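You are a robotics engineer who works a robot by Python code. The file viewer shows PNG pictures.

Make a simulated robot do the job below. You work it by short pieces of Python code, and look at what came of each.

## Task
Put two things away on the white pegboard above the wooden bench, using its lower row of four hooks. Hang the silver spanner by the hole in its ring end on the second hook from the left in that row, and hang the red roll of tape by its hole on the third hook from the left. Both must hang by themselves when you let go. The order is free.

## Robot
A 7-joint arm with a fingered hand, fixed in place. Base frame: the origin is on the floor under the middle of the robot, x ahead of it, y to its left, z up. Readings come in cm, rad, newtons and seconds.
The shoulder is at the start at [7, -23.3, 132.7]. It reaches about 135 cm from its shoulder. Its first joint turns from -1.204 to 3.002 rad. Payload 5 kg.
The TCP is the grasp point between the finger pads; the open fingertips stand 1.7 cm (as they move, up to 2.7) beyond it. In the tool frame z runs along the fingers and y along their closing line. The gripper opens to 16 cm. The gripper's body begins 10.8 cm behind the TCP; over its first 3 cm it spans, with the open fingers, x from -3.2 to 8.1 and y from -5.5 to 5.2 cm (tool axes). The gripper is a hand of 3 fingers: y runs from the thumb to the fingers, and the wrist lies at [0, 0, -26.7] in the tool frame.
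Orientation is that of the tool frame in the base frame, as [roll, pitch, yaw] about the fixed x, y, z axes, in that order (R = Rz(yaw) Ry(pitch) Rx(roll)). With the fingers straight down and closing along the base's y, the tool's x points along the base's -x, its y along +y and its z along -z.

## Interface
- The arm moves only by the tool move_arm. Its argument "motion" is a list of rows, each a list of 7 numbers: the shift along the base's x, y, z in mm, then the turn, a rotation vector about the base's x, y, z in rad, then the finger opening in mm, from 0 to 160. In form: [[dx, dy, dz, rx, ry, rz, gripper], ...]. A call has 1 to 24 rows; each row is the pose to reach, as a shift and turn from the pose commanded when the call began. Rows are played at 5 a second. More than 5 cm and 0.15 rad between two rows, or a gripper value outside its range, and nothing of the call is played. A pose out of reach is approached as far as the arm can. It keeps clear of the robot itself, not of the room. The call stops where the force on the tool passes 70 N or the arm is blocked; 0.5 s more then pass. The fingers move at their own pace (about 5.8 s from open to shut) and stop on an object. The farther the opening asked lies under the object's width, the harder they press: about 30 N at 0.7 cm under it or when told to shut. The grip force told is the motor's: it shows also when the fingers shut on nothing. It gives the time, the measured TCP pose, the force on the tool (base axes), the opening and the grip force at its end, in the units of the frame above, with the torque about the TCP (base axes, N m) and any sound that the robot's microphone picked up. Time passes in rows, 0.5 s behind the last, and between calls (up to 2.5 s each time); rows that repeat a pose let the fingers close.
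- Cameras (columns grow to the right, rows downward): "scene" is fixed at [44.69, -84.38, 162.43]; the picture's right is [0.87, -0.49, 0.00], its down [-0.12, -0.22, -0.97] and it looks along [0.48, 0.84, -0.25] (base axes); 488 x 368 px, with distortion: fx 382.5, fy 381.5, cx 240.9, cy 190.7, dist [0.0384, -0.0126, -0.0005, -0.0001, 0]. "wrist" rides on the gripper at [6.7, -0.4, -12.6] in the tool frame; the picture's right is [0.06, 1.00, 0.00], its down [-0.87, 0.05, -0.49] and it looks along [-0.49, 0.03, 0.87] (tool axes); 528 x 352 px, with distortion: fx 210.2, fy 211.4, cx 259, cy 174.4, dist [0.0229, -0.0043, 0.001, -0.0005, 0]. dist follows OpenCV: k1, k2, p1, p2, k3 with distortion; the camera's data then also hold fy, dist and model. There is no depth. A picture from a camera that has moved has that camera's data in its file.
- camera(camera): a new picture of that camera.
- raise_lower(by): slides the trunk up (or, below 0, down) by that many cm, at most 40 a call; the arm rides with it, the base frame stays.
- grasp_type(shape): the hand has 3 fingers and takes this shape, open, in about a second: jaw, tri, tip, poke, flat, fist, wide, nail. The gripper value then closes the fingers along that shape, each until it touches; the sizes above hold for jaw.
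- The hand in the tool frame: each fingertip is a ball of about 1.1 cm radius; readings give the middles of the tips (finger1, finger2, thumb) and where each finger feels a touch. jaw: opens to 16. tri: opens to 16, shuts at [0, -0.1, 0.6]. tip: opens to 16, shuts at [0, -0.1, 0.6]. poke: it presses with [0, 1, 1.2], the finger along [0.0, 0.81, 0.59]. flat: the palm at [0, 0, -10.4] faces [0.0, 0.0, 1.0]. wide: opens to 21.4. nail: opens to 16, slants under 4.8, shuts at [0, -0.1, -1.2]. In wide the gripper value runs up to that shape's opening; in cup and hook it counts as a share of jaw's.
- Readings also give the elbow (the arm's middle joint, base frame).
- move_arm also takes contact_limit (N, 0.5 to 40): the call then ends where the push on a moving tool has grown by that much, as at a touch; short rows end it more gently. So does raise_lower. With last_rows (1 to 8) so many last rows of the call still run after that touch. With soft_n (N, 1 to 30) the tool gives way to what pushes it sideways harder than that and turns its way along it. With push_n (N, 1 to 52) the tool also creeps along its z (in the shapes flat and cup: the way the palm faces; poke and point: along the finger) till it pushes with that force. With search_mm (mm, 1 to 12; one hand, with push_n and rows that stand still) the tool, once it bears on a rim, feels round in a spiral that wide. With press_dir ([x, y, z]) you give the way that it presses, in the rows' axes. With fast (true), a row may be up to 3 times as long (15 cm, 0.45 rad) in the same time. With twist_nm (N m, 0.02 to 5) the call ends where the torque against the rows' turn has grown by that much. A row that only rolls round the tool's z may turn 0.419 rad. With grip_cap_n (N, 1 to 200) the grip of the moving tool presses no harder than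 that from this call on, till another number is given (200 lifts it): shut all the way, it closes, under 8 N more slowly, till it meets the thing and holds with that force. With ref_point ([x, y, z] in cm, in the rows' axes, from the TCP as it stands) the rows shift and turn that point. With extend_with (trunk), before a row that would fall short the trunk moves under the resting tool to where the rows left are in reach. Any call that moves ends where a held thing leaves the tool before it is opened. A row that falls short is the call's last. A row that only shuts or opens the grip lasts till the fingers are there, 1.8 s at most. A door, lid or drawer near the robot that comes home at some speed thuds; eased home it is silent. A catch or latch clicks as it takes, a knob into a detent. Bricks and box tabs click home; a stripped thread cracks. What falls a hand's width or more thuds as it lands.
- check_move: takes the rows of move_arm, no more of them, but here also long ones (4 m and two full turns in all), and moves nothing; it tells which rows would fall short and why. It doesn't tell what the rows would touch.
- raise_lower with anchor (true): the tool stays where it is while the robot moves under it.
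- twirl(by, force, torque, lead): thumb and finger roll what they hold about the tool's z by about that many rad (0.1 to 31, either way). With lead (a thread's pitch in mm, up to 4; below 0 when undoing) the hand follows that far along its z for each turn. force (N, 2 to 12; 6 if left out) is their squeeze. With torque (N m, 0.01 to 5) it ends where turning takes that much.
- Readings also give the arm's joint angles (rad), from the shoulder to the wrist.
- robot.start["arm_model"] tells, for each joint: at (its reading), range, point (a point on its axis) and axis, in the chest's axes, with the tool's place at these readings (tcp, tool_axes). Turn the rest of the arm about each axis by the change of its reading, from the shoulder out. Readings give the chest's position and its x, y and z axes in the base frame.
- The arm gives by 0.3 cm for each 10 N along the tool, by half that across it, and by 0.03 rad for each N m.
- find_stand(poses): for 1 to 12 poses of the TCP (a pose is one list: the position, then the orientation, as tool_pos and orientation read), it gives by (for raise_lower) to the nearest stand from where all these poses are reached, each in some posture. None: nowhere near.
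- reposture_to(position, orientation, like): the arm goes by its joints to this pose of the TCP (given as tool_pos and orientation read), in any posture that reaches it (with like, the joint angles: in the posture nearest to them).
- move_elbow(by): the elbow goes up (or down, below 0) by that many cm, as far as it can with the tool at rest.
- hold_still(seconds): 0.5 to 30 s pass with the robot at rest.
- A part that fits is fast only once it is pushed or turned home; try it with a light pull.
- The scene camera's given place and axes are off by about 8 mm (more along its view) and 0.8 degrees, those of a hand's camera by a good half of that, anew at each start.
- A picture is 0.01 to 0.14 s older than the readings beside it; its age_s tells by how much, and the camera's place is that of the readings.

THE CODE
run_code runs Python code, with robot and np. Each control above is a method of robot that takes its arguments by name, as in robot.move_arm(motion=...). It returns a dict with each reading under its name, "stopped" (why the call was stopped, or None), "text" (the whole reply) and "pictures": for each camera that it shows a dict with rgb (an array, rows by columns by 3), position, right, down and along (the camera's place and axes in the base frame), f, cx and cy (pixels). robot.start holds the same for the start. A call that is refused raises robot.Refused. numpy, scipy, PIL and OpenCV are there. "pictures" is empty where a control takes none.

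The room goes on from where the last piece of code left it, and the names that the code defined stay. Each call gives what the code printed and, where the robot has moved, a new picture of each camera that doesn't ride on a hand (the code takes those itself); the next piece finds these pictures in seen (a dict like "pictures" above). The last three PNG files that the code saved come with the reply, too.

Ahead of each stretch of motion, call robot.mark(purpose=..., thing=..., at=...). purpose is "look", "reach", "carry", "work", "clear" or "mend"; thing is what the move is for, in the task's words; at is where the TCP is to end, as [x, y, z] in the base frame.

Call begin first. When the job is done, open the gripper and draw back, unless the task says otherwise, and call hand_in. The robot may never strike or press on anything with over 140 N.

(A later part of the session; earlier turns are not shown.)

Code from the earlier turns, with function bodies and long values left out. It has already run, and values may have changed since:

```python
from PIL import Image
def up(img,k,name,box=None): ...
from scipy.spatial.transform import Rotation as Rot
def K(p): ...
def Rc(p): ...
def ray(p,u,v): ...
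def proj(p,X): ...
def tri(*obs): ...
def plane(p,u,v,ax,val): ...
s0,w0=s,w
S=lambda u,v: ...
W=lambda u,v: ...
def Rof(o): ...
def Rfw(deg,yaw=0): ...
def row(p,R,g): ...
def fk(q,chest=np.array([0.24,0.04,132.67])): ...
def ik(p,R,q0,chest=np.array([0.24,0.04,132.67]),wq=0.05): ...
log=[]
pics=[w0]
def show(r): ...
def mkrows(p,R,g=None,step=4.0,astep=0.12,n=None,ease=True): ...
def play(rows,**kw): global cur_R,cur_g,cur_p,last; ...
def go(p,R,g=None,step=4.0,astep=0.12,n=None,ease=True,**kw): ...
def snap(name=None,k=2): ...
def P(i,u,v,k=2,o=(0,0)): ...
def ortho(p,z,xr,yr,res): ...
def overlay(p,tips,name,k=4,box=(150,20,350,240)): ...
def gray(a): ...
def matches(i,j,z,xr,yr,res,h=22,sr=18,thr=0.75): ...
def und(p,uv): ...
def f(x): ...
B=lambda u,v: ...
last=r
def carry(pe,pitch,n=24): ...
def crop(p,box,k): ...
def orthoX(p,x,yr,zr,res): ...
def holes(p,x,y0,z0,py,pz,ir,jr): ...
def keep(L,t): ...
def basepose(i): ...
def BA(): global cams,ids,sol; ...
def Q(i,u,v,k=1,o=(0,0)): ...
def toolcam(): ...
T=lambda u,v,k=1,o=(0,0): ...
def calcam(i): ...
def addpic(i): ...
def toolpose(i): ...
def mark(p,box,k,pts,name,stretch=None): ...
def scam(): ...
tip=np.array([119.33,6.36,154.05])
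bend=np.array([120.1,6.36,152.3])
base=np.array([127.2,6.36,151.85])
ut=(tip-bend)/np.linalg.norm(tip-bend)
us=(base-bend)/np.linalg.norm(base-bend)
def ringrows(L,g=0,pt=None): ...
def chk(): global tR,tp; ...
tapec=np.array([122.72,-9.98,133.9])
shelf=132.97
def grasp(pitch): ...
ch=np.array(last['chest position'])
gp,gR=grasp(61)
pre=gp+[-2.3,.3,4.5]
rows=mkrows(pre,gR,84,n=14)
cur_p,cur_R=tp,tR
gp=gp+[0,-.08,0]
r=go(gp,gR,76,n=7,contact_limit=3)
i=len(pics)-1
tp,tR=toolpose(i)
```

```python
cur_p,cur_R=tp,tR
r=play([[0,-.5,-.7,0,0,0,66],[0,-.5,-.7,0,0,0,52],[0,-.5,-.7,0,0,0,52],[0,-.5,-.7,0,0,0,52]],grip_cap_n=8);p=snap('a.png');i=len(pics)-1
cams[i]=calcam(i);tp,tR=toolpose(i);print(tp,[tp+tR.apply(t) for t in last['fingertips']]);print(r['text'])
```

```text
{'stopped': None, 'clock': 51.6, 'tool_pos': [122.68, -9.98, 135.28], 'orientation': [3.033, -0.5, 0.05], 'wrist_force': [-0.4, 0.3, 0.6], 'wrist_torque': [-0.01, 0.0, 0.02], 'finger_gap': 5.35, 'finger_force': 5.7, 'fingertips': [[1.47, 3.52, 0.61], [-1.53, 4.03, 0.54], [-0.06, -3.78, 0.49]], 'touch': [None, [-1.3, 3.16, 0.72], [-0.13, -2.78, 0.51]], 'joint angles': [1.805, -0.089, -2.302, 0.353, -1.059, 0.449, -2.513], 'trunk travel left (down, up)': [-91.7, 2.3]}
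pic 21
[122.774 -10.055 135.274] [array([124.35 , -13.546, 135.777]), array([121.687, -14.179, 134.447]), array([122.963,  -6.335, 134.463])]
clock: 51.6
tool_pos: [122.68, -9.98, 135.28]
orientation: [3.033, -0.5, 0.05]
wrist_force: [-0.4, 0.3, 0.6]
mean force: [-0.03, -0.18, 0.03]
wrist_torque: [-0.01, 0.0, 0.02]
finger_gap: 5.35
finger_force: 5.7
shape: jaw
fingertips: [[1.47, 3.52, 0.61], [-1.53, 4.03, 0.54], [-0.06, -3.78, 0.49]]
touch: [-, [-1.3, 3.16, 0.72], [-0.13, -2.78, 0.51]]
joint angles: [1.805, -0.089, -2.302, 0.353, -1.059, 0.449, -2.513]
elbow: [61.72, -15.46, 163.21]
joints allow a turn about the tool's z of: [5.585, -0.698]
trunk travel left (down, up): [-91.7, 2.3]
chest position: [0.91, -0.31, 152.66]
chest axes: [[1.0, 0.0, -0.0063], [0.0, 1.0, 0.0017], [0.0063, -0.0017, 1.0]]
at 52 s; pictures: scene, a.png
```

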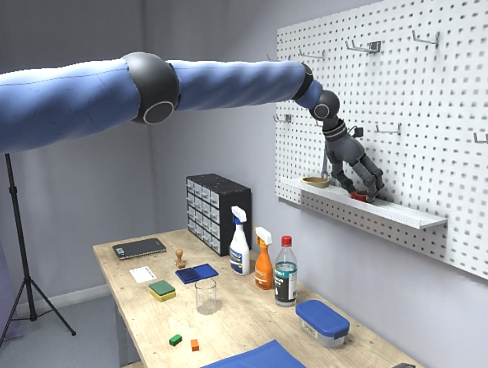

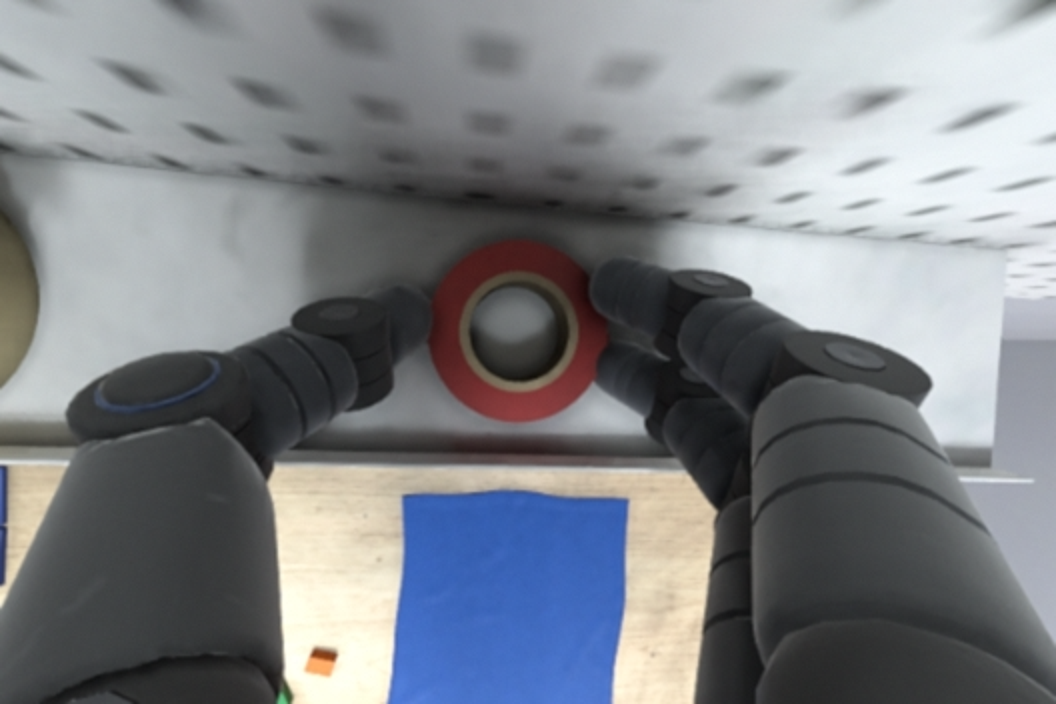

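```python
cur_p,cur_R=tp,tR
robot.mark(purpose='carry',thing='red roll of tape',at=[123,-16.5,151])
from scipy.spatial.transform import Slerp
sl=Slerp([0,1],Rot.concatenate([cur_R,Rfw(50)]));p0=cur_p.copy()
rows=[row(p0+d,sl(k),49) for d,k in (([-.05,0,.4],0),([-.2,0,1.2],0),([-.5,0,2.2],.03),([-1.2,-.1,3.4],.15),([-2.4,-.3,4.7],.35),([-3.9,-.7,6],.6),([-5.3,-1.2,7.2],.85),([-6,-1.5,7.9],1))]
r=play(rows);p=snap('a.png')
up(robot.camera(camera='scene')['pictures']['scene']['rgb'],8,'b.png',(290,100,410,210))
```

```text
{'stopped': None, 'clock': 53.7, 'tool_pos': [116.36, -11.71, 143.0], 'orientation': [-3.136, -0.7, -0.006], 'wrist_force': [-0.5, 0.4, -0.7], 'wrist_torque': [0.0, -0.02, 0.02], 'finger_gap': 4.97, 'finger_force': 6.2, 'fingertips': [[1.45, 3.22, 0.52], [-1.57, 3.97, 0.66], [-0.03, -3.62, 0.61]], 'touch': [[0.88, 2.96, 1.8], [-1.4, 3.15, 0.64], [-0.18, -2.66, 0.44]], 'joint angles': [1.997, 0.286, -2.042, 1.105, -0.965, -0.009, -2.258], 'trunk travel left (down, up)': [-91.7, 2.3]}
pic 22
at 54 s; pictures: scene, a.png, b.png
```

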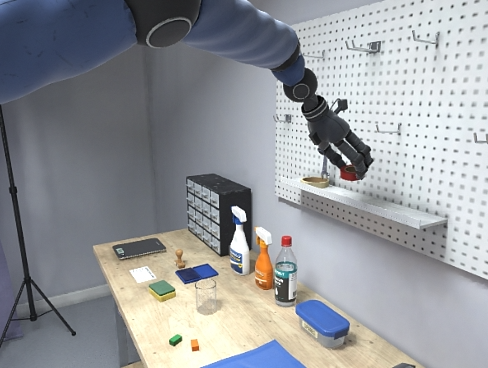

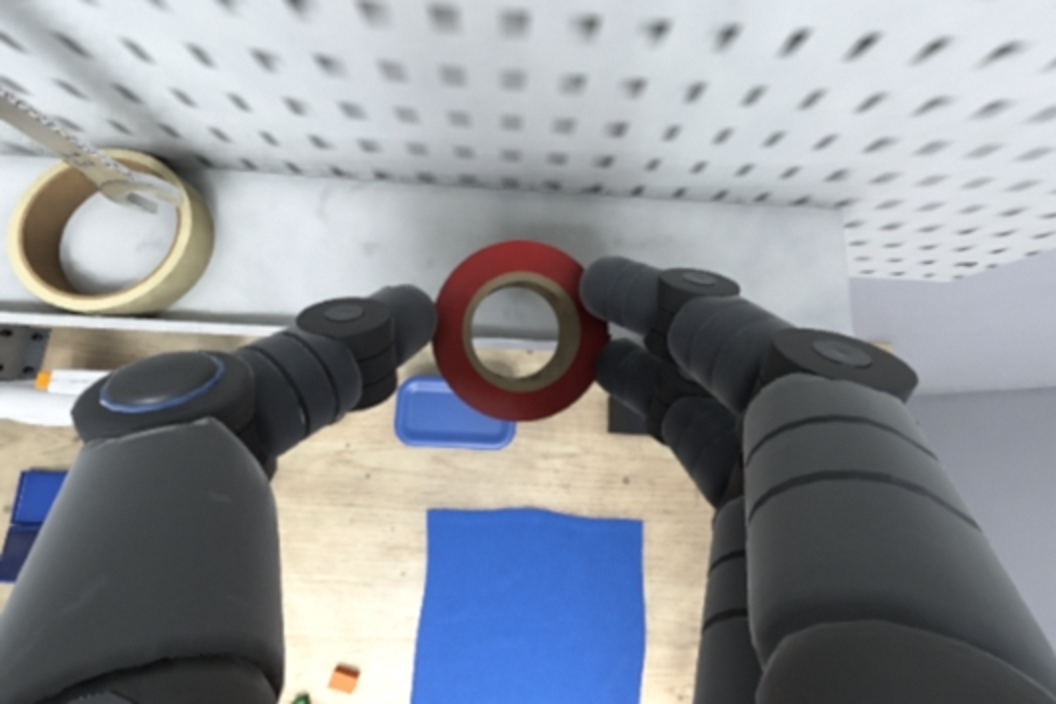

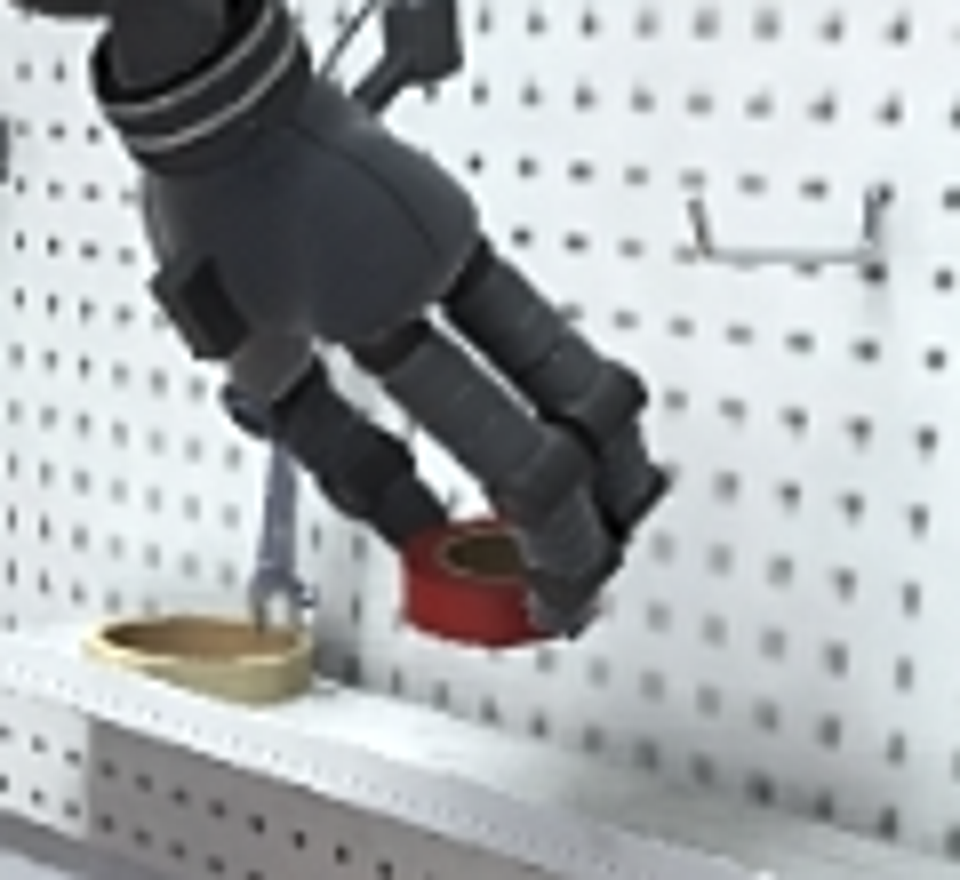

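```python
top=plane(*Q(21,521,331.5,2),2,134.85);tp21,tR21=toolpose(21)
hole=tR21.inv().apply(top-[0,0,.95]-tp21);hax=tR21.inv().apply([0,0,-1]);print(top,hole,hax)
cams[22]=calcam(22);cur_p,cur_R=toolpose(22)
d3=np.array([0,-22.87,0]);tip3,bend3,base3=tip+d3,bend+d3,base+d3
h0=cur_p+cur_R.apply(hole);h1=tip3+2.6*ut+[-.3,0,0]
n=14;t=np.arange(1,n+1)/n;t=.5*t+.5*(3*t**2-2*t**3)
c1=np.array([112,-13,147.5]);c2=np.array([111.5,-16.4,159.5])
L=[((1-k)**3*h0+3*k*(1-k)**2*c1+3*k*k*(1-k)*c2+k**3*h1,50-29*k) for k in t]
hookpts=np.vstack([np.linspace(tip3,bend3,12),np.linspace(bend3,base3,40),np.linspace(base3,base3+[0,0,2.3],8)])
def clear(X,a):
    ax=Rfw(a).apply(hax);d=hookpts-X;h=d@ax;rr=np.linalg.norm(d-np.outer(h,ax),axis=1)
    return (np.hypot(np.maximum(abs(h)-.95,0),np.maximum(np.maximum(1.7-rr,rr-3.13),0))-.25).min()
for X,a in L: print(X,round(a),round(clear(X,a),2))
rows=ringrows(L,49,hole);c=robot.check_move(motion=rows+ringrows([(bend3,6),(bend3+4*us-[0,0,1.2],-22)],49,hole))['text'];print(c)
assert min(clear(*l) for l in L)>1.2 and 'every row' in c
r=play(rows);p=snap('c.png')
def chk3():
    global tp,tR
    i=len(pics)-1;cams[i]=calcam(i);tp,tR=toolpose(i);print('tool',tp,'cmd',cur_p,'hole',tp+tR.apply(hole),'want',L[-1])
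    mark(cams[i],(195,90,325,230),7,[tip3,bend3,base3,tp+tR.apply(hole)],'a.png')
    mark(scam(),(345,95,420,160),12,[tip3,bend3,base3,tp+tR.apply(hole)],'b.png')
chk3()
```

```text
[122.741 -10.474 134.85 ] [-0.706  0.288  1.218] [-0.48  -0.094  0.872]
[116.147 -12.197 142.477] 49 8.74
[115.454 -12.408 143.584] 47 7.74
[114.737 -12.708 145.005] 45 6.58
[114.08  -13.094 146.696] 43 5.43
[113.558 -13.556 148.573] 41 4.6
[113.233 -14.067 150.517] 38 4.0
[113.152 -14.597 152.391] 36 3.22
[113.337 -15.106 154.053] 33 2.72
[113.785 -15.561 155.387] 30 2.9
[114.464 -15.934 156.313] 28 3.28
[115.317 -16.209 156.809] 26 3.33
[116.258 -16.386 156.919] 24 3.02
[117.185 -16.478 156.744] 22 2.57
[117.983 -16.51  156.43 ] 21 1.81
every row is in reach
fingertips at the last pose, as now bent (base frame): [[122.5, -19.2, 152.7], [123.7, -20.1, 149.9], [123.0, -12.4, 151.2]]
{'stopped': None, 'clock': 57.1, 'tool_pos': [117.05, -16.02, 157.42], 'orientation': [3.138, -1.202, 0.007], 'wrist_force': [0.1, -0.7, 0.0], 'wrist_torque': [0.03, -0.02, 0.02], 'finger_gap': 5.07, 'finger_force': 8.1, 'fingertips': [[1.5, 3.18, 0.44], [-1.57, 3.97, 0.66], [-0.03, -3.62, 0.61]], 'touch': [[0.9, 3.0, 1.72], [-1.38, 3.21, 0.69], [-0.21, -2.71, 0.42]], 'joint angles': [2.1, 0.475, -2.054, 1.412, -0.672, -0.471, -2.279], 'trunk travel left (down, up)': [-91.7, 2.3]}
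pic 23
tool [117.06  -16.099 157.5  ] cmd [117.099 -16.222 157.525] hole [117.943 -16.384 156.402] want (array([117.983, -16.51 , 156.43 ]), np.float64(21.0))
at 57 s; pictures: scene, c.png, a.png, b.png
```

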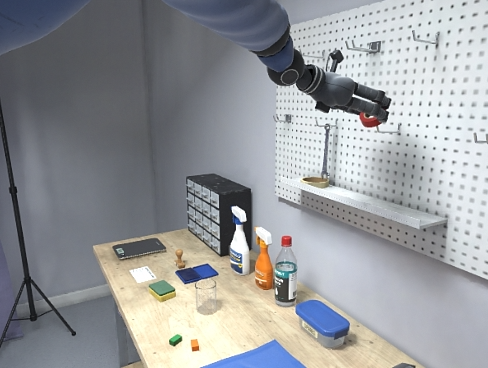

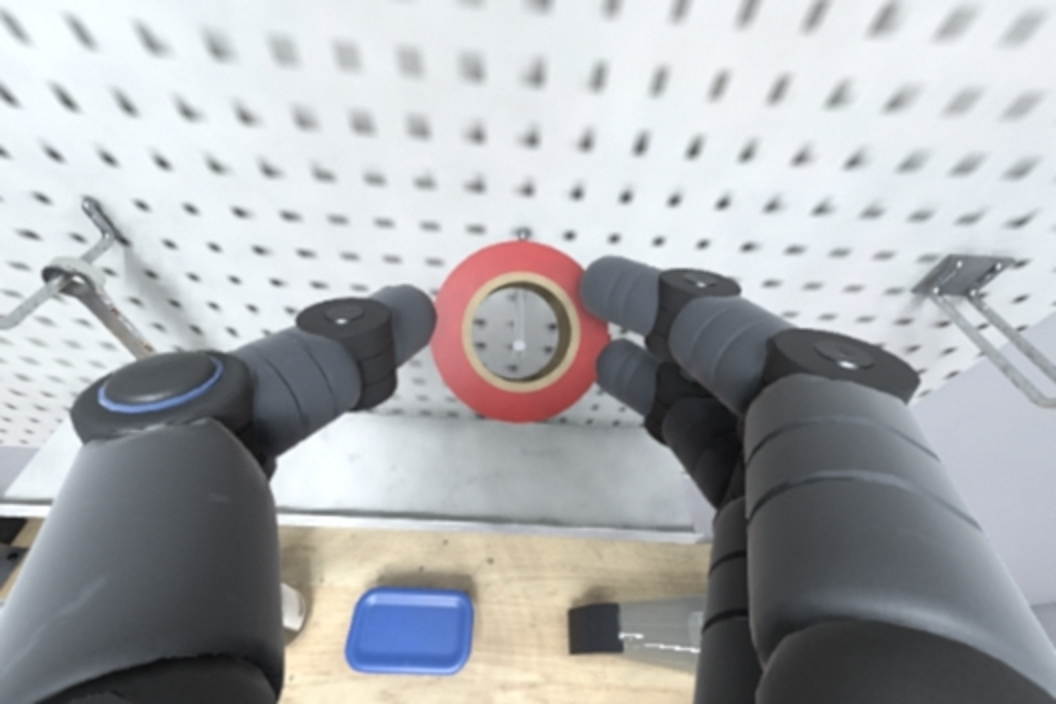

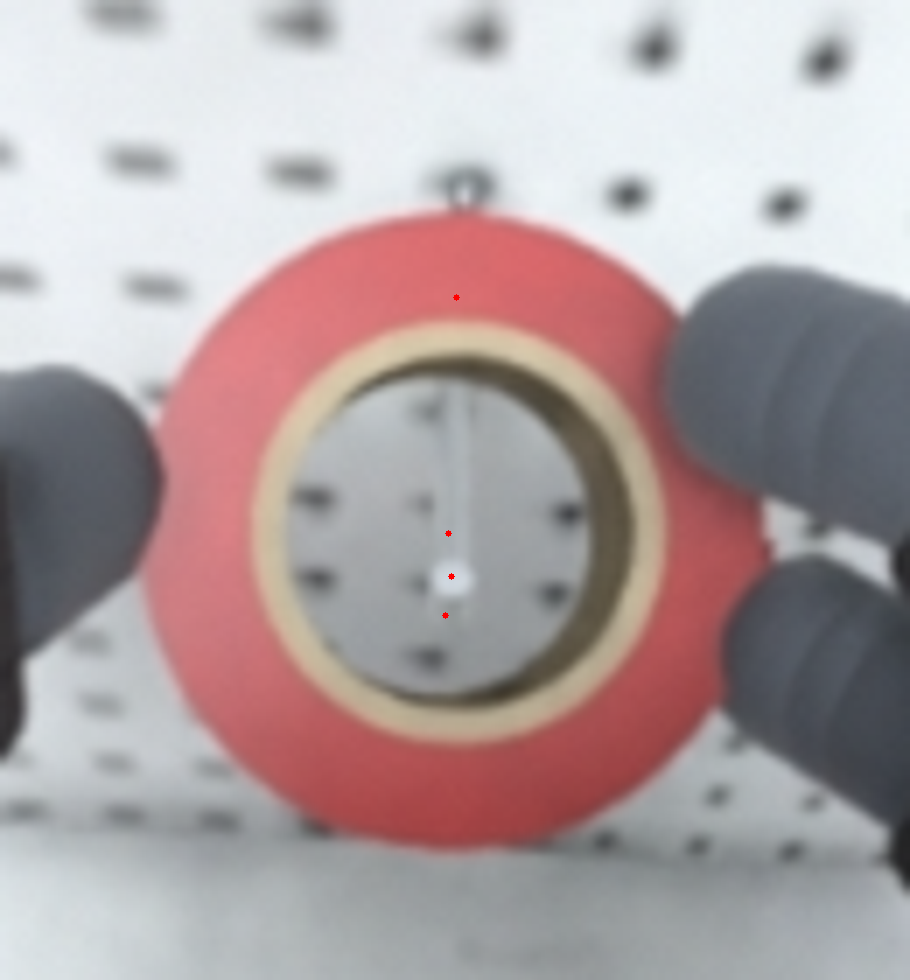

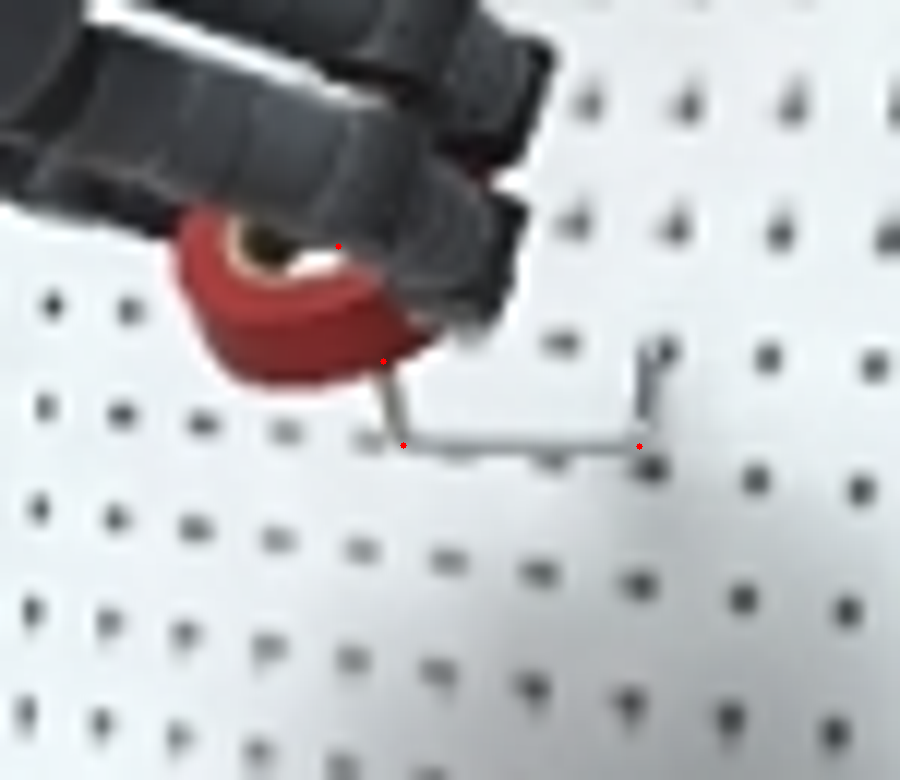

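```python
cur_p,cur_R=tp,tR
L=[(tip3+2.1*ut+[-.2,0,0],21),(tip3+1.3*ut,21),(tip3+.5*ut,20),(tip3-.3*ut,18),(bend3+[-.25,0,1.0],14.5),(bend3+[.05,0,.55],10),(bend3+[.45,0,.28],5),(bend3+[1,0,.05],-.5),(bend3+1.7*us,-6.5),(bend3+2.5*us-[0,0,.1],-12.5),(bend3+3.3*us-[0,0,.3],-18),(bend3+3.8*us-[0,0,.65],-22),(bend3+4*us-[0,0,1.05],-24),(bend3+4*us-[0,0,1.33],-24.5)]
print([round(clear(*l),2) for l in L])
rows=ringrows(L,49,hole);c=robot.check_move(motion=rows)['text'];print(c);assert 'every row' in c and min(clear(*l) for l in L[:-2])>.5
r=play(rows,contact_limit=5);p=snap('c.png');chk3()
```

```text
[np.float64(1.45), np.float64(1.09), np.float64(1.07), np.float64(1.02), np.float64(0.89), np.float64(0.99), np.float64(0.97), np.float64(0.93), np.float64(1.04), np.float64(1.08), np.float64(1.01), np.float64(0.74), np.float64(0.38), np.float64(0.11)]
every row is in reach
fingertips at the last pose, as now bent (base frame): [[122.4, -19.4, 152.5], [123.8, -20.2, 149.8], [123.0, -12.6, 151.1]]
{'stopped': None, 'clock': 62.1, 'tool_pos': [122.64, -16.06, 150.69], 'orientation': [-0.002, -1.141, -3.14], 'wrist_force': [0.0, -0.2, -0.7], 'wrist_torque': [0.0, 0.05, 0.01], 'finger_gap': 5.07, 'finger_force': 8.5, 'fingertips': [[1.5, 3.18, 0.44], [-1.57, 3.97, 0.66], [0.0, -3.67, 0.47]], 'touch': [[0.9, 2.99, 1.67], [-1.32, 3.17, 0.7], [-0.15, -2.71, 0.45]], 'joint angles': [1.861, 0.295, -2.571, 1.206, 0.709, -1.061, -2.772], 'trunk travel left (down, up)': [-91.7, 2.3]}
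pic 24
tool [122.669 -16.165 150.781] cmd [122.691 -16.222 150.854] hole [124.069 -16.455 150.641] want (array([124.092, -16.51 , 150.717]), -24.5)
at 62 s; pictures: scene, c.png, a.png, b.png
```

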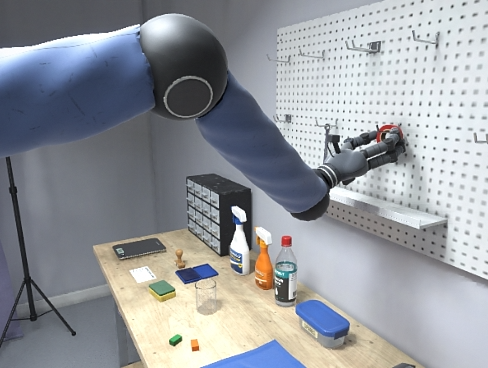

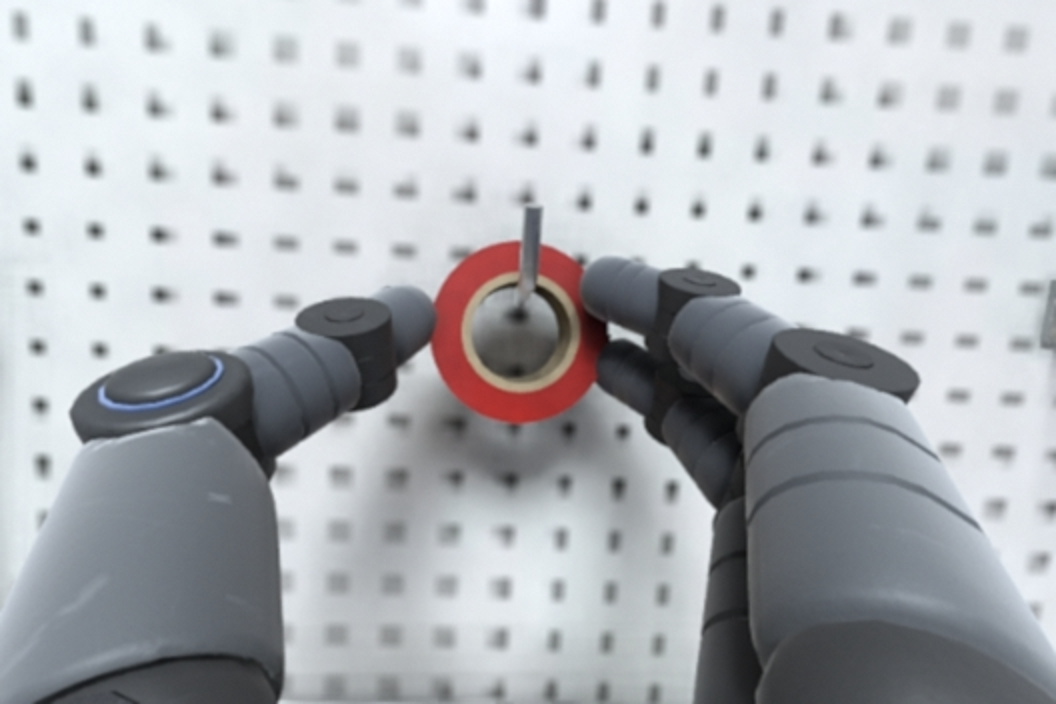

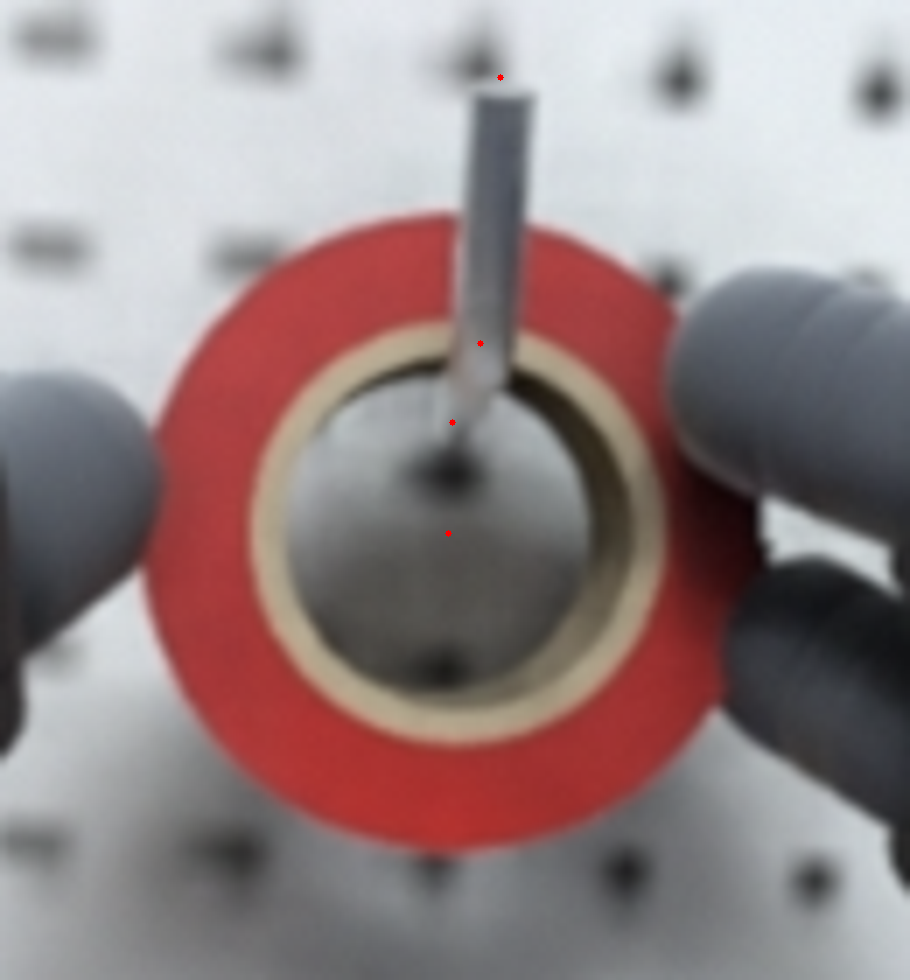

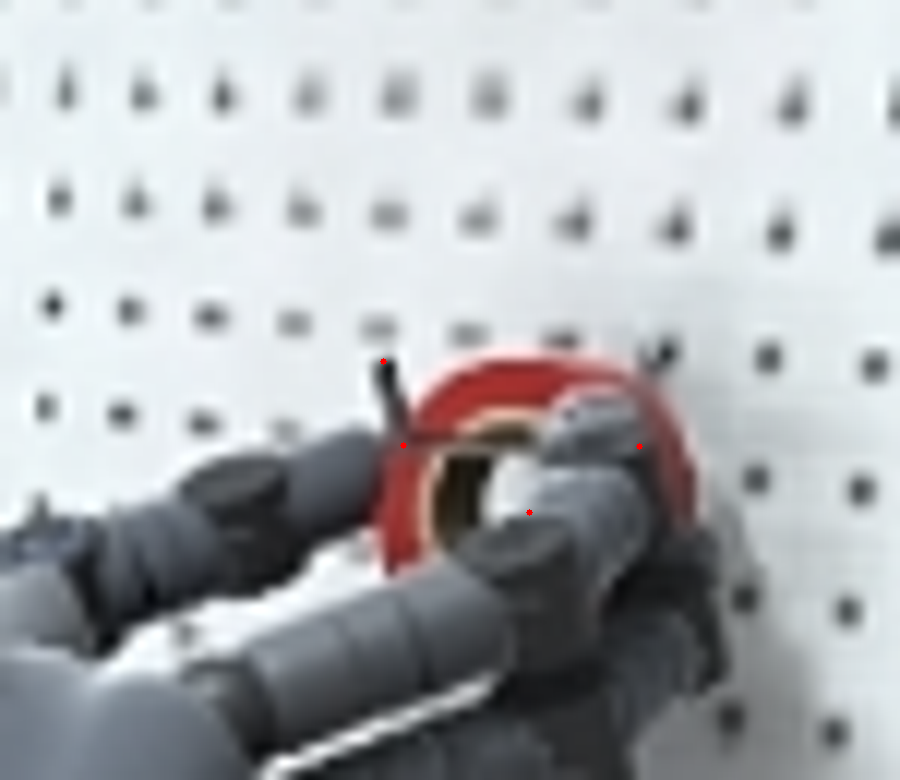

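```python
cur_p,cur_R=tp,tR
robot.mark(purpose='clear',thing='red roll of tape',at=[98,-16.2,153])
play([[0,0,0,0,0,0,g] for g in (68,90)])
rows=[row([x,-16.2,z],Rfw(a),100) for x,z,a in ((121.8,150.7,-24.5),(119.8,150.6,-24),(117,150.6,-22),(113.6,150.8,-18),(110,151.2,-13),(106.4,151.7,-8),(103,152.2,-4),(100.4,152.6,-1.5),(98.7,152.9,-.3),(98,153,0))]
r=play(rows);print(r['text']);p=snap('a.png',3)
s2=robot.camera(camera='scene')['pictures']['scene']
up(s2['rgb'],6,'b.png',(265,95,488,235))
Image.fromarray(np.hstack([crop(s,(90,165,390,368),3) for s in (s0,s2)])).save('c.png')
print([l for r_ in log for l in r_['text'].split('\n') if 'sound' in l or 'heard' in l])
```

```text
{'stopped': None, 'clock': 64.5, 'tool_pos': [122.51, -16.16, 150.9], 'orientation': [-0.002, -1.141, -3.14], 'wrist_force': [-0.3, -0.2, -0.6], 'wrist_torque': [0.01, -0.02, 0.0], 'finger_gap': 8.9, 'finger_force': 0.1, 'fingertips': [[1.45, 5.52, 0.55], [-1.5, 5.46, 0.6], [0.03, -5.79, 0.47]], 'joint angles': [1.862, 0.295, -2.571, 1.21, 0.709, -1.061, -2.773], 'trunk travel left (down, up)': [-91.7, 2.3]}
{'stopped': None, 'clock': 67.1, 'tool_pos': [98.08, -16.21, 153.1], 'orientation': [0.266, -1.562, 2.874], 'wrist_force': [0.0, 0.0, 0.7], 'wrist_torque': [0.01, -0.01, -0.03], 'finger_gap': 9.91, 'finger_force': 0.0, 'fingertips': [[1.5, 5.96, 0.53], [-1.62, 6.13, 0.61], [0.07, -6.09, 0.53]], 'joint angles': [1.957, 0.764, -2.009, 2.018, -0.154, -1.185, -2.695], 'trunk travel left (down, up)': [-91.7, 2.3]}
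clock: 67.1
tool_pos: [98.08, -16.21, 153.1]
orientation: [0.266, -1.562, 2.874]
wrist_force: [0.0, 0.0, 0.7]
wrist_torque: [0.01, -0.01, -0.03]
finger_gap: 9.91
finger_force: 0.0
shape: jaw
fingertips: [[1.5, 5.96, 0.53], [-1.62, 6.13, 0.61], [0.07, -6.09, 0.53]]
joint angles: [1.957, 0.764, -2.009, 2.018, -0.154, -1.185, -2.695]
elbow: [47.41, -59.8, 167.49]
joints allow a turn about the tool's z of: [5.934, -1.047]
trunk travel left (down, up): [-91.7, 2.3]
chest position: [0.67, -0.5, 152.59]
chest axes: [[1.0, -0.0002, -0.0046], [0.0002, 1.0, 0.0041], [0.0046, -0.0041, 1.0]]
pic 25
[]
at 67 s; pictures: scene, a.png, b.png, c.png
```

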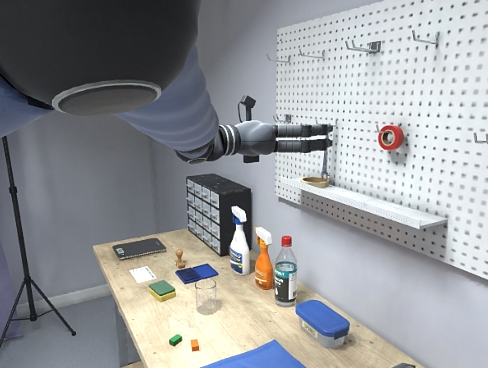

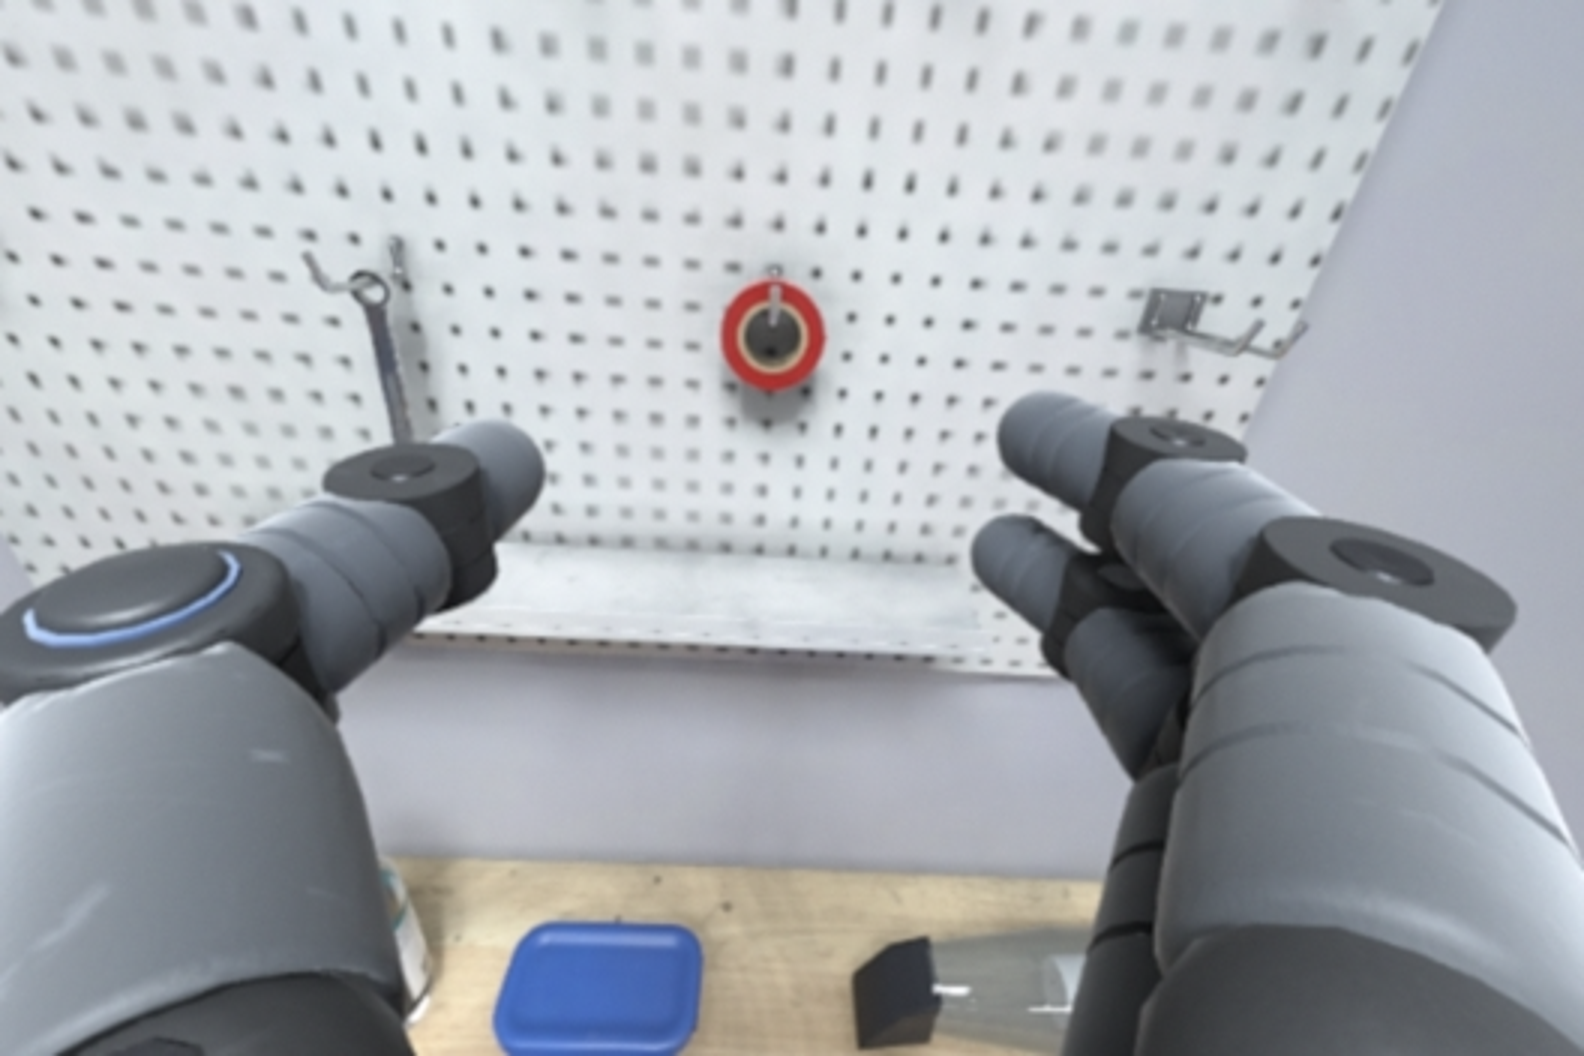

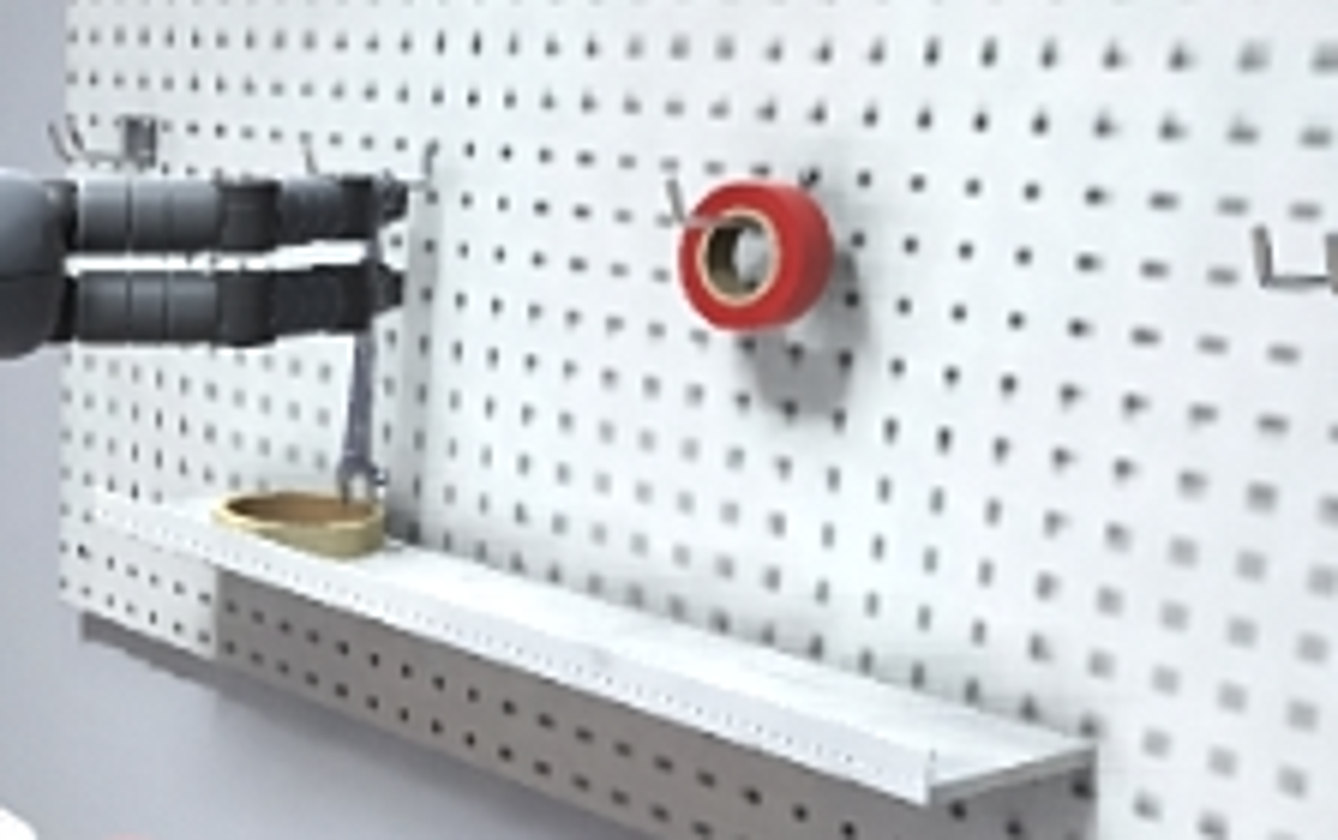

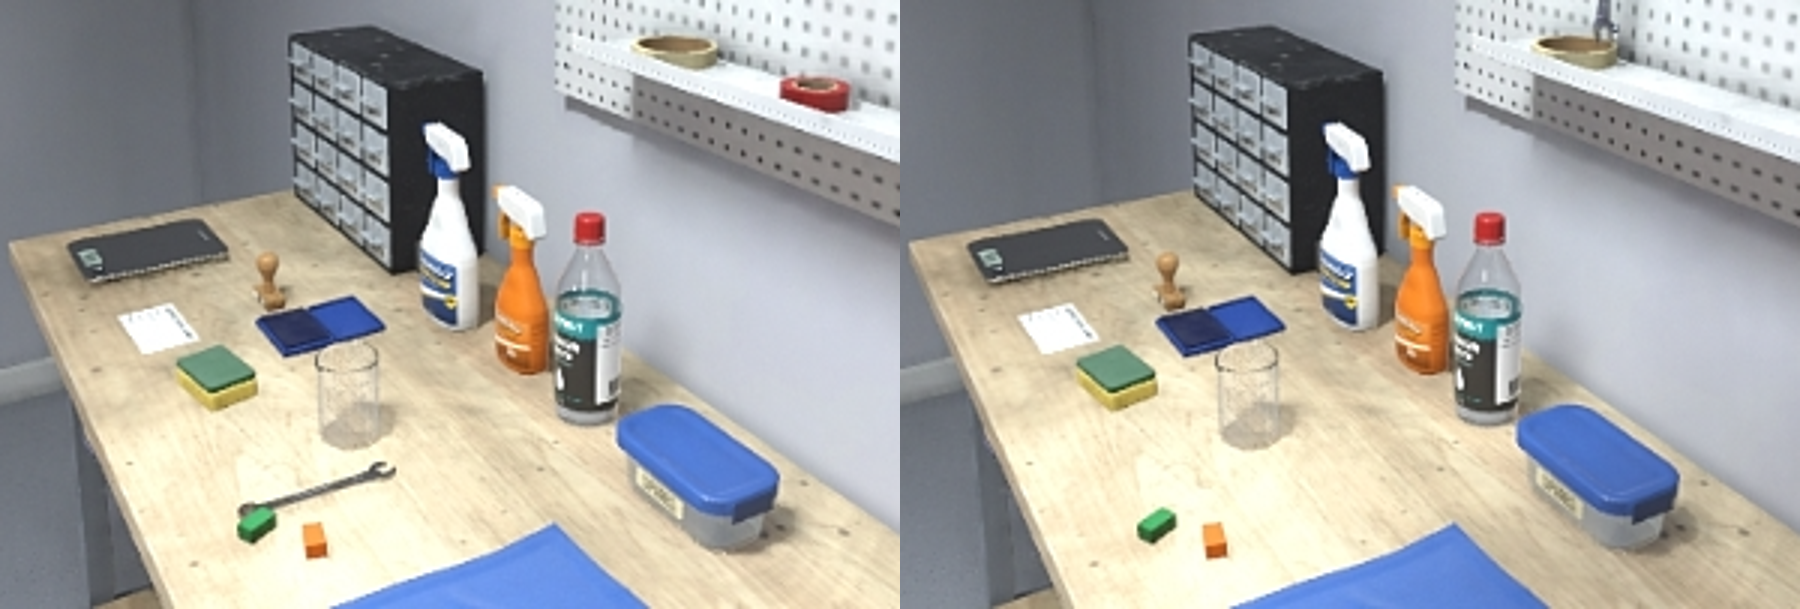

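```python
cams[18]=calcam(18);cams[25]=calcam(25)
print('ring',plane(*Q(25,371,289,3),1,6.37),tri(Q(25,371,289,3),Q(18,483,27,2)))
a=plane(*Q(5,543,90,2),2,90.6);b=plane(*Q(5,502,469,2),2,90.55);print('length',np.linalg.norm(a-b))
Image.fromarray(np.hstack([ortho(cams[k],134.8,(117,128),(4,16),0.025) for k in (14,17,22)])).save('a.png')
up(pics[22]['rgb'],9,'b.png',(20,60,120,140));up(pics[19]['rgb'],9,'c.png',(0,70,100,140))
```

```text
ring [124.018   6.37  151.694] (array([123.922,   6.313, 151.709]), [0.0, 0.0])
length 16.240830149773398
at 67 s; pictures: a.png, b.png, c.png
```

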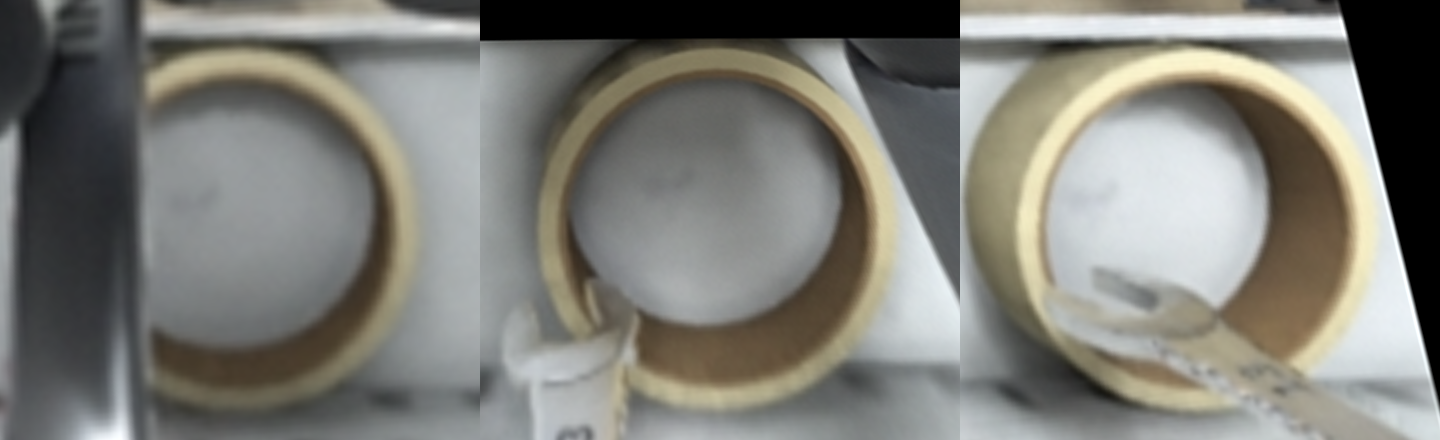

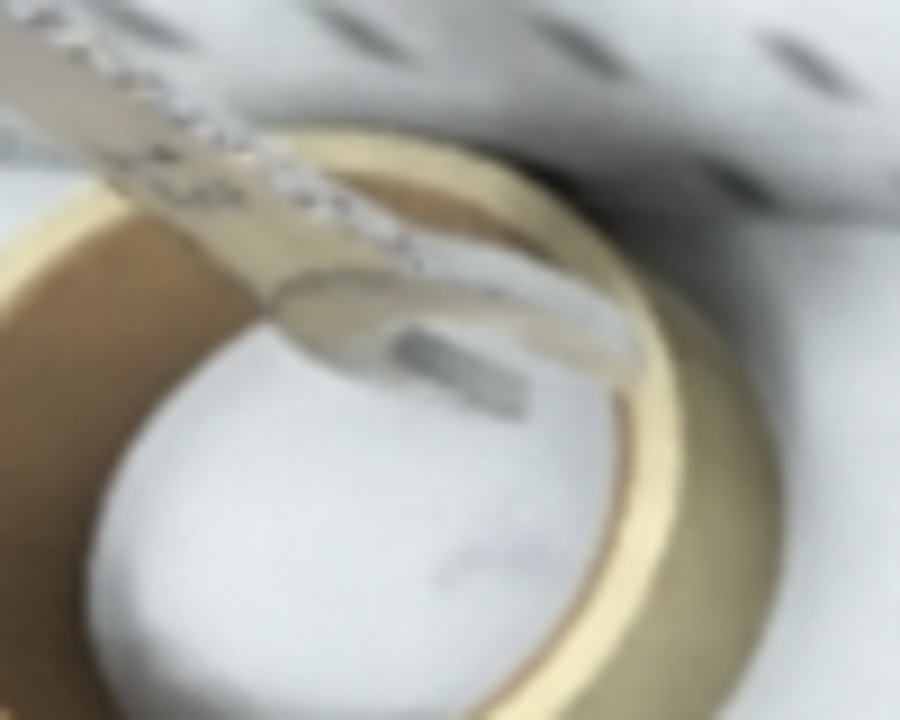

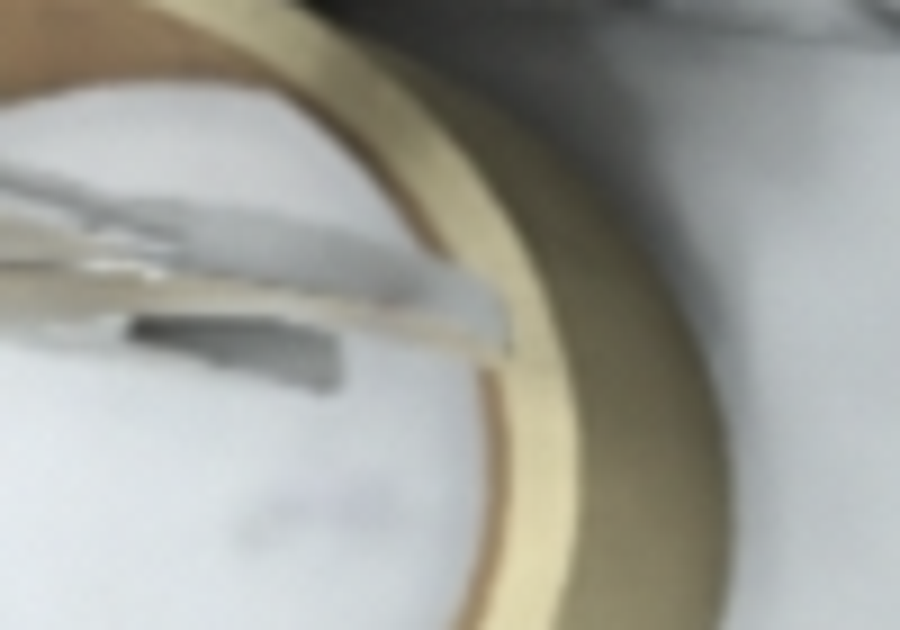

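Request:
hand_in()

```text
Handed in.
```

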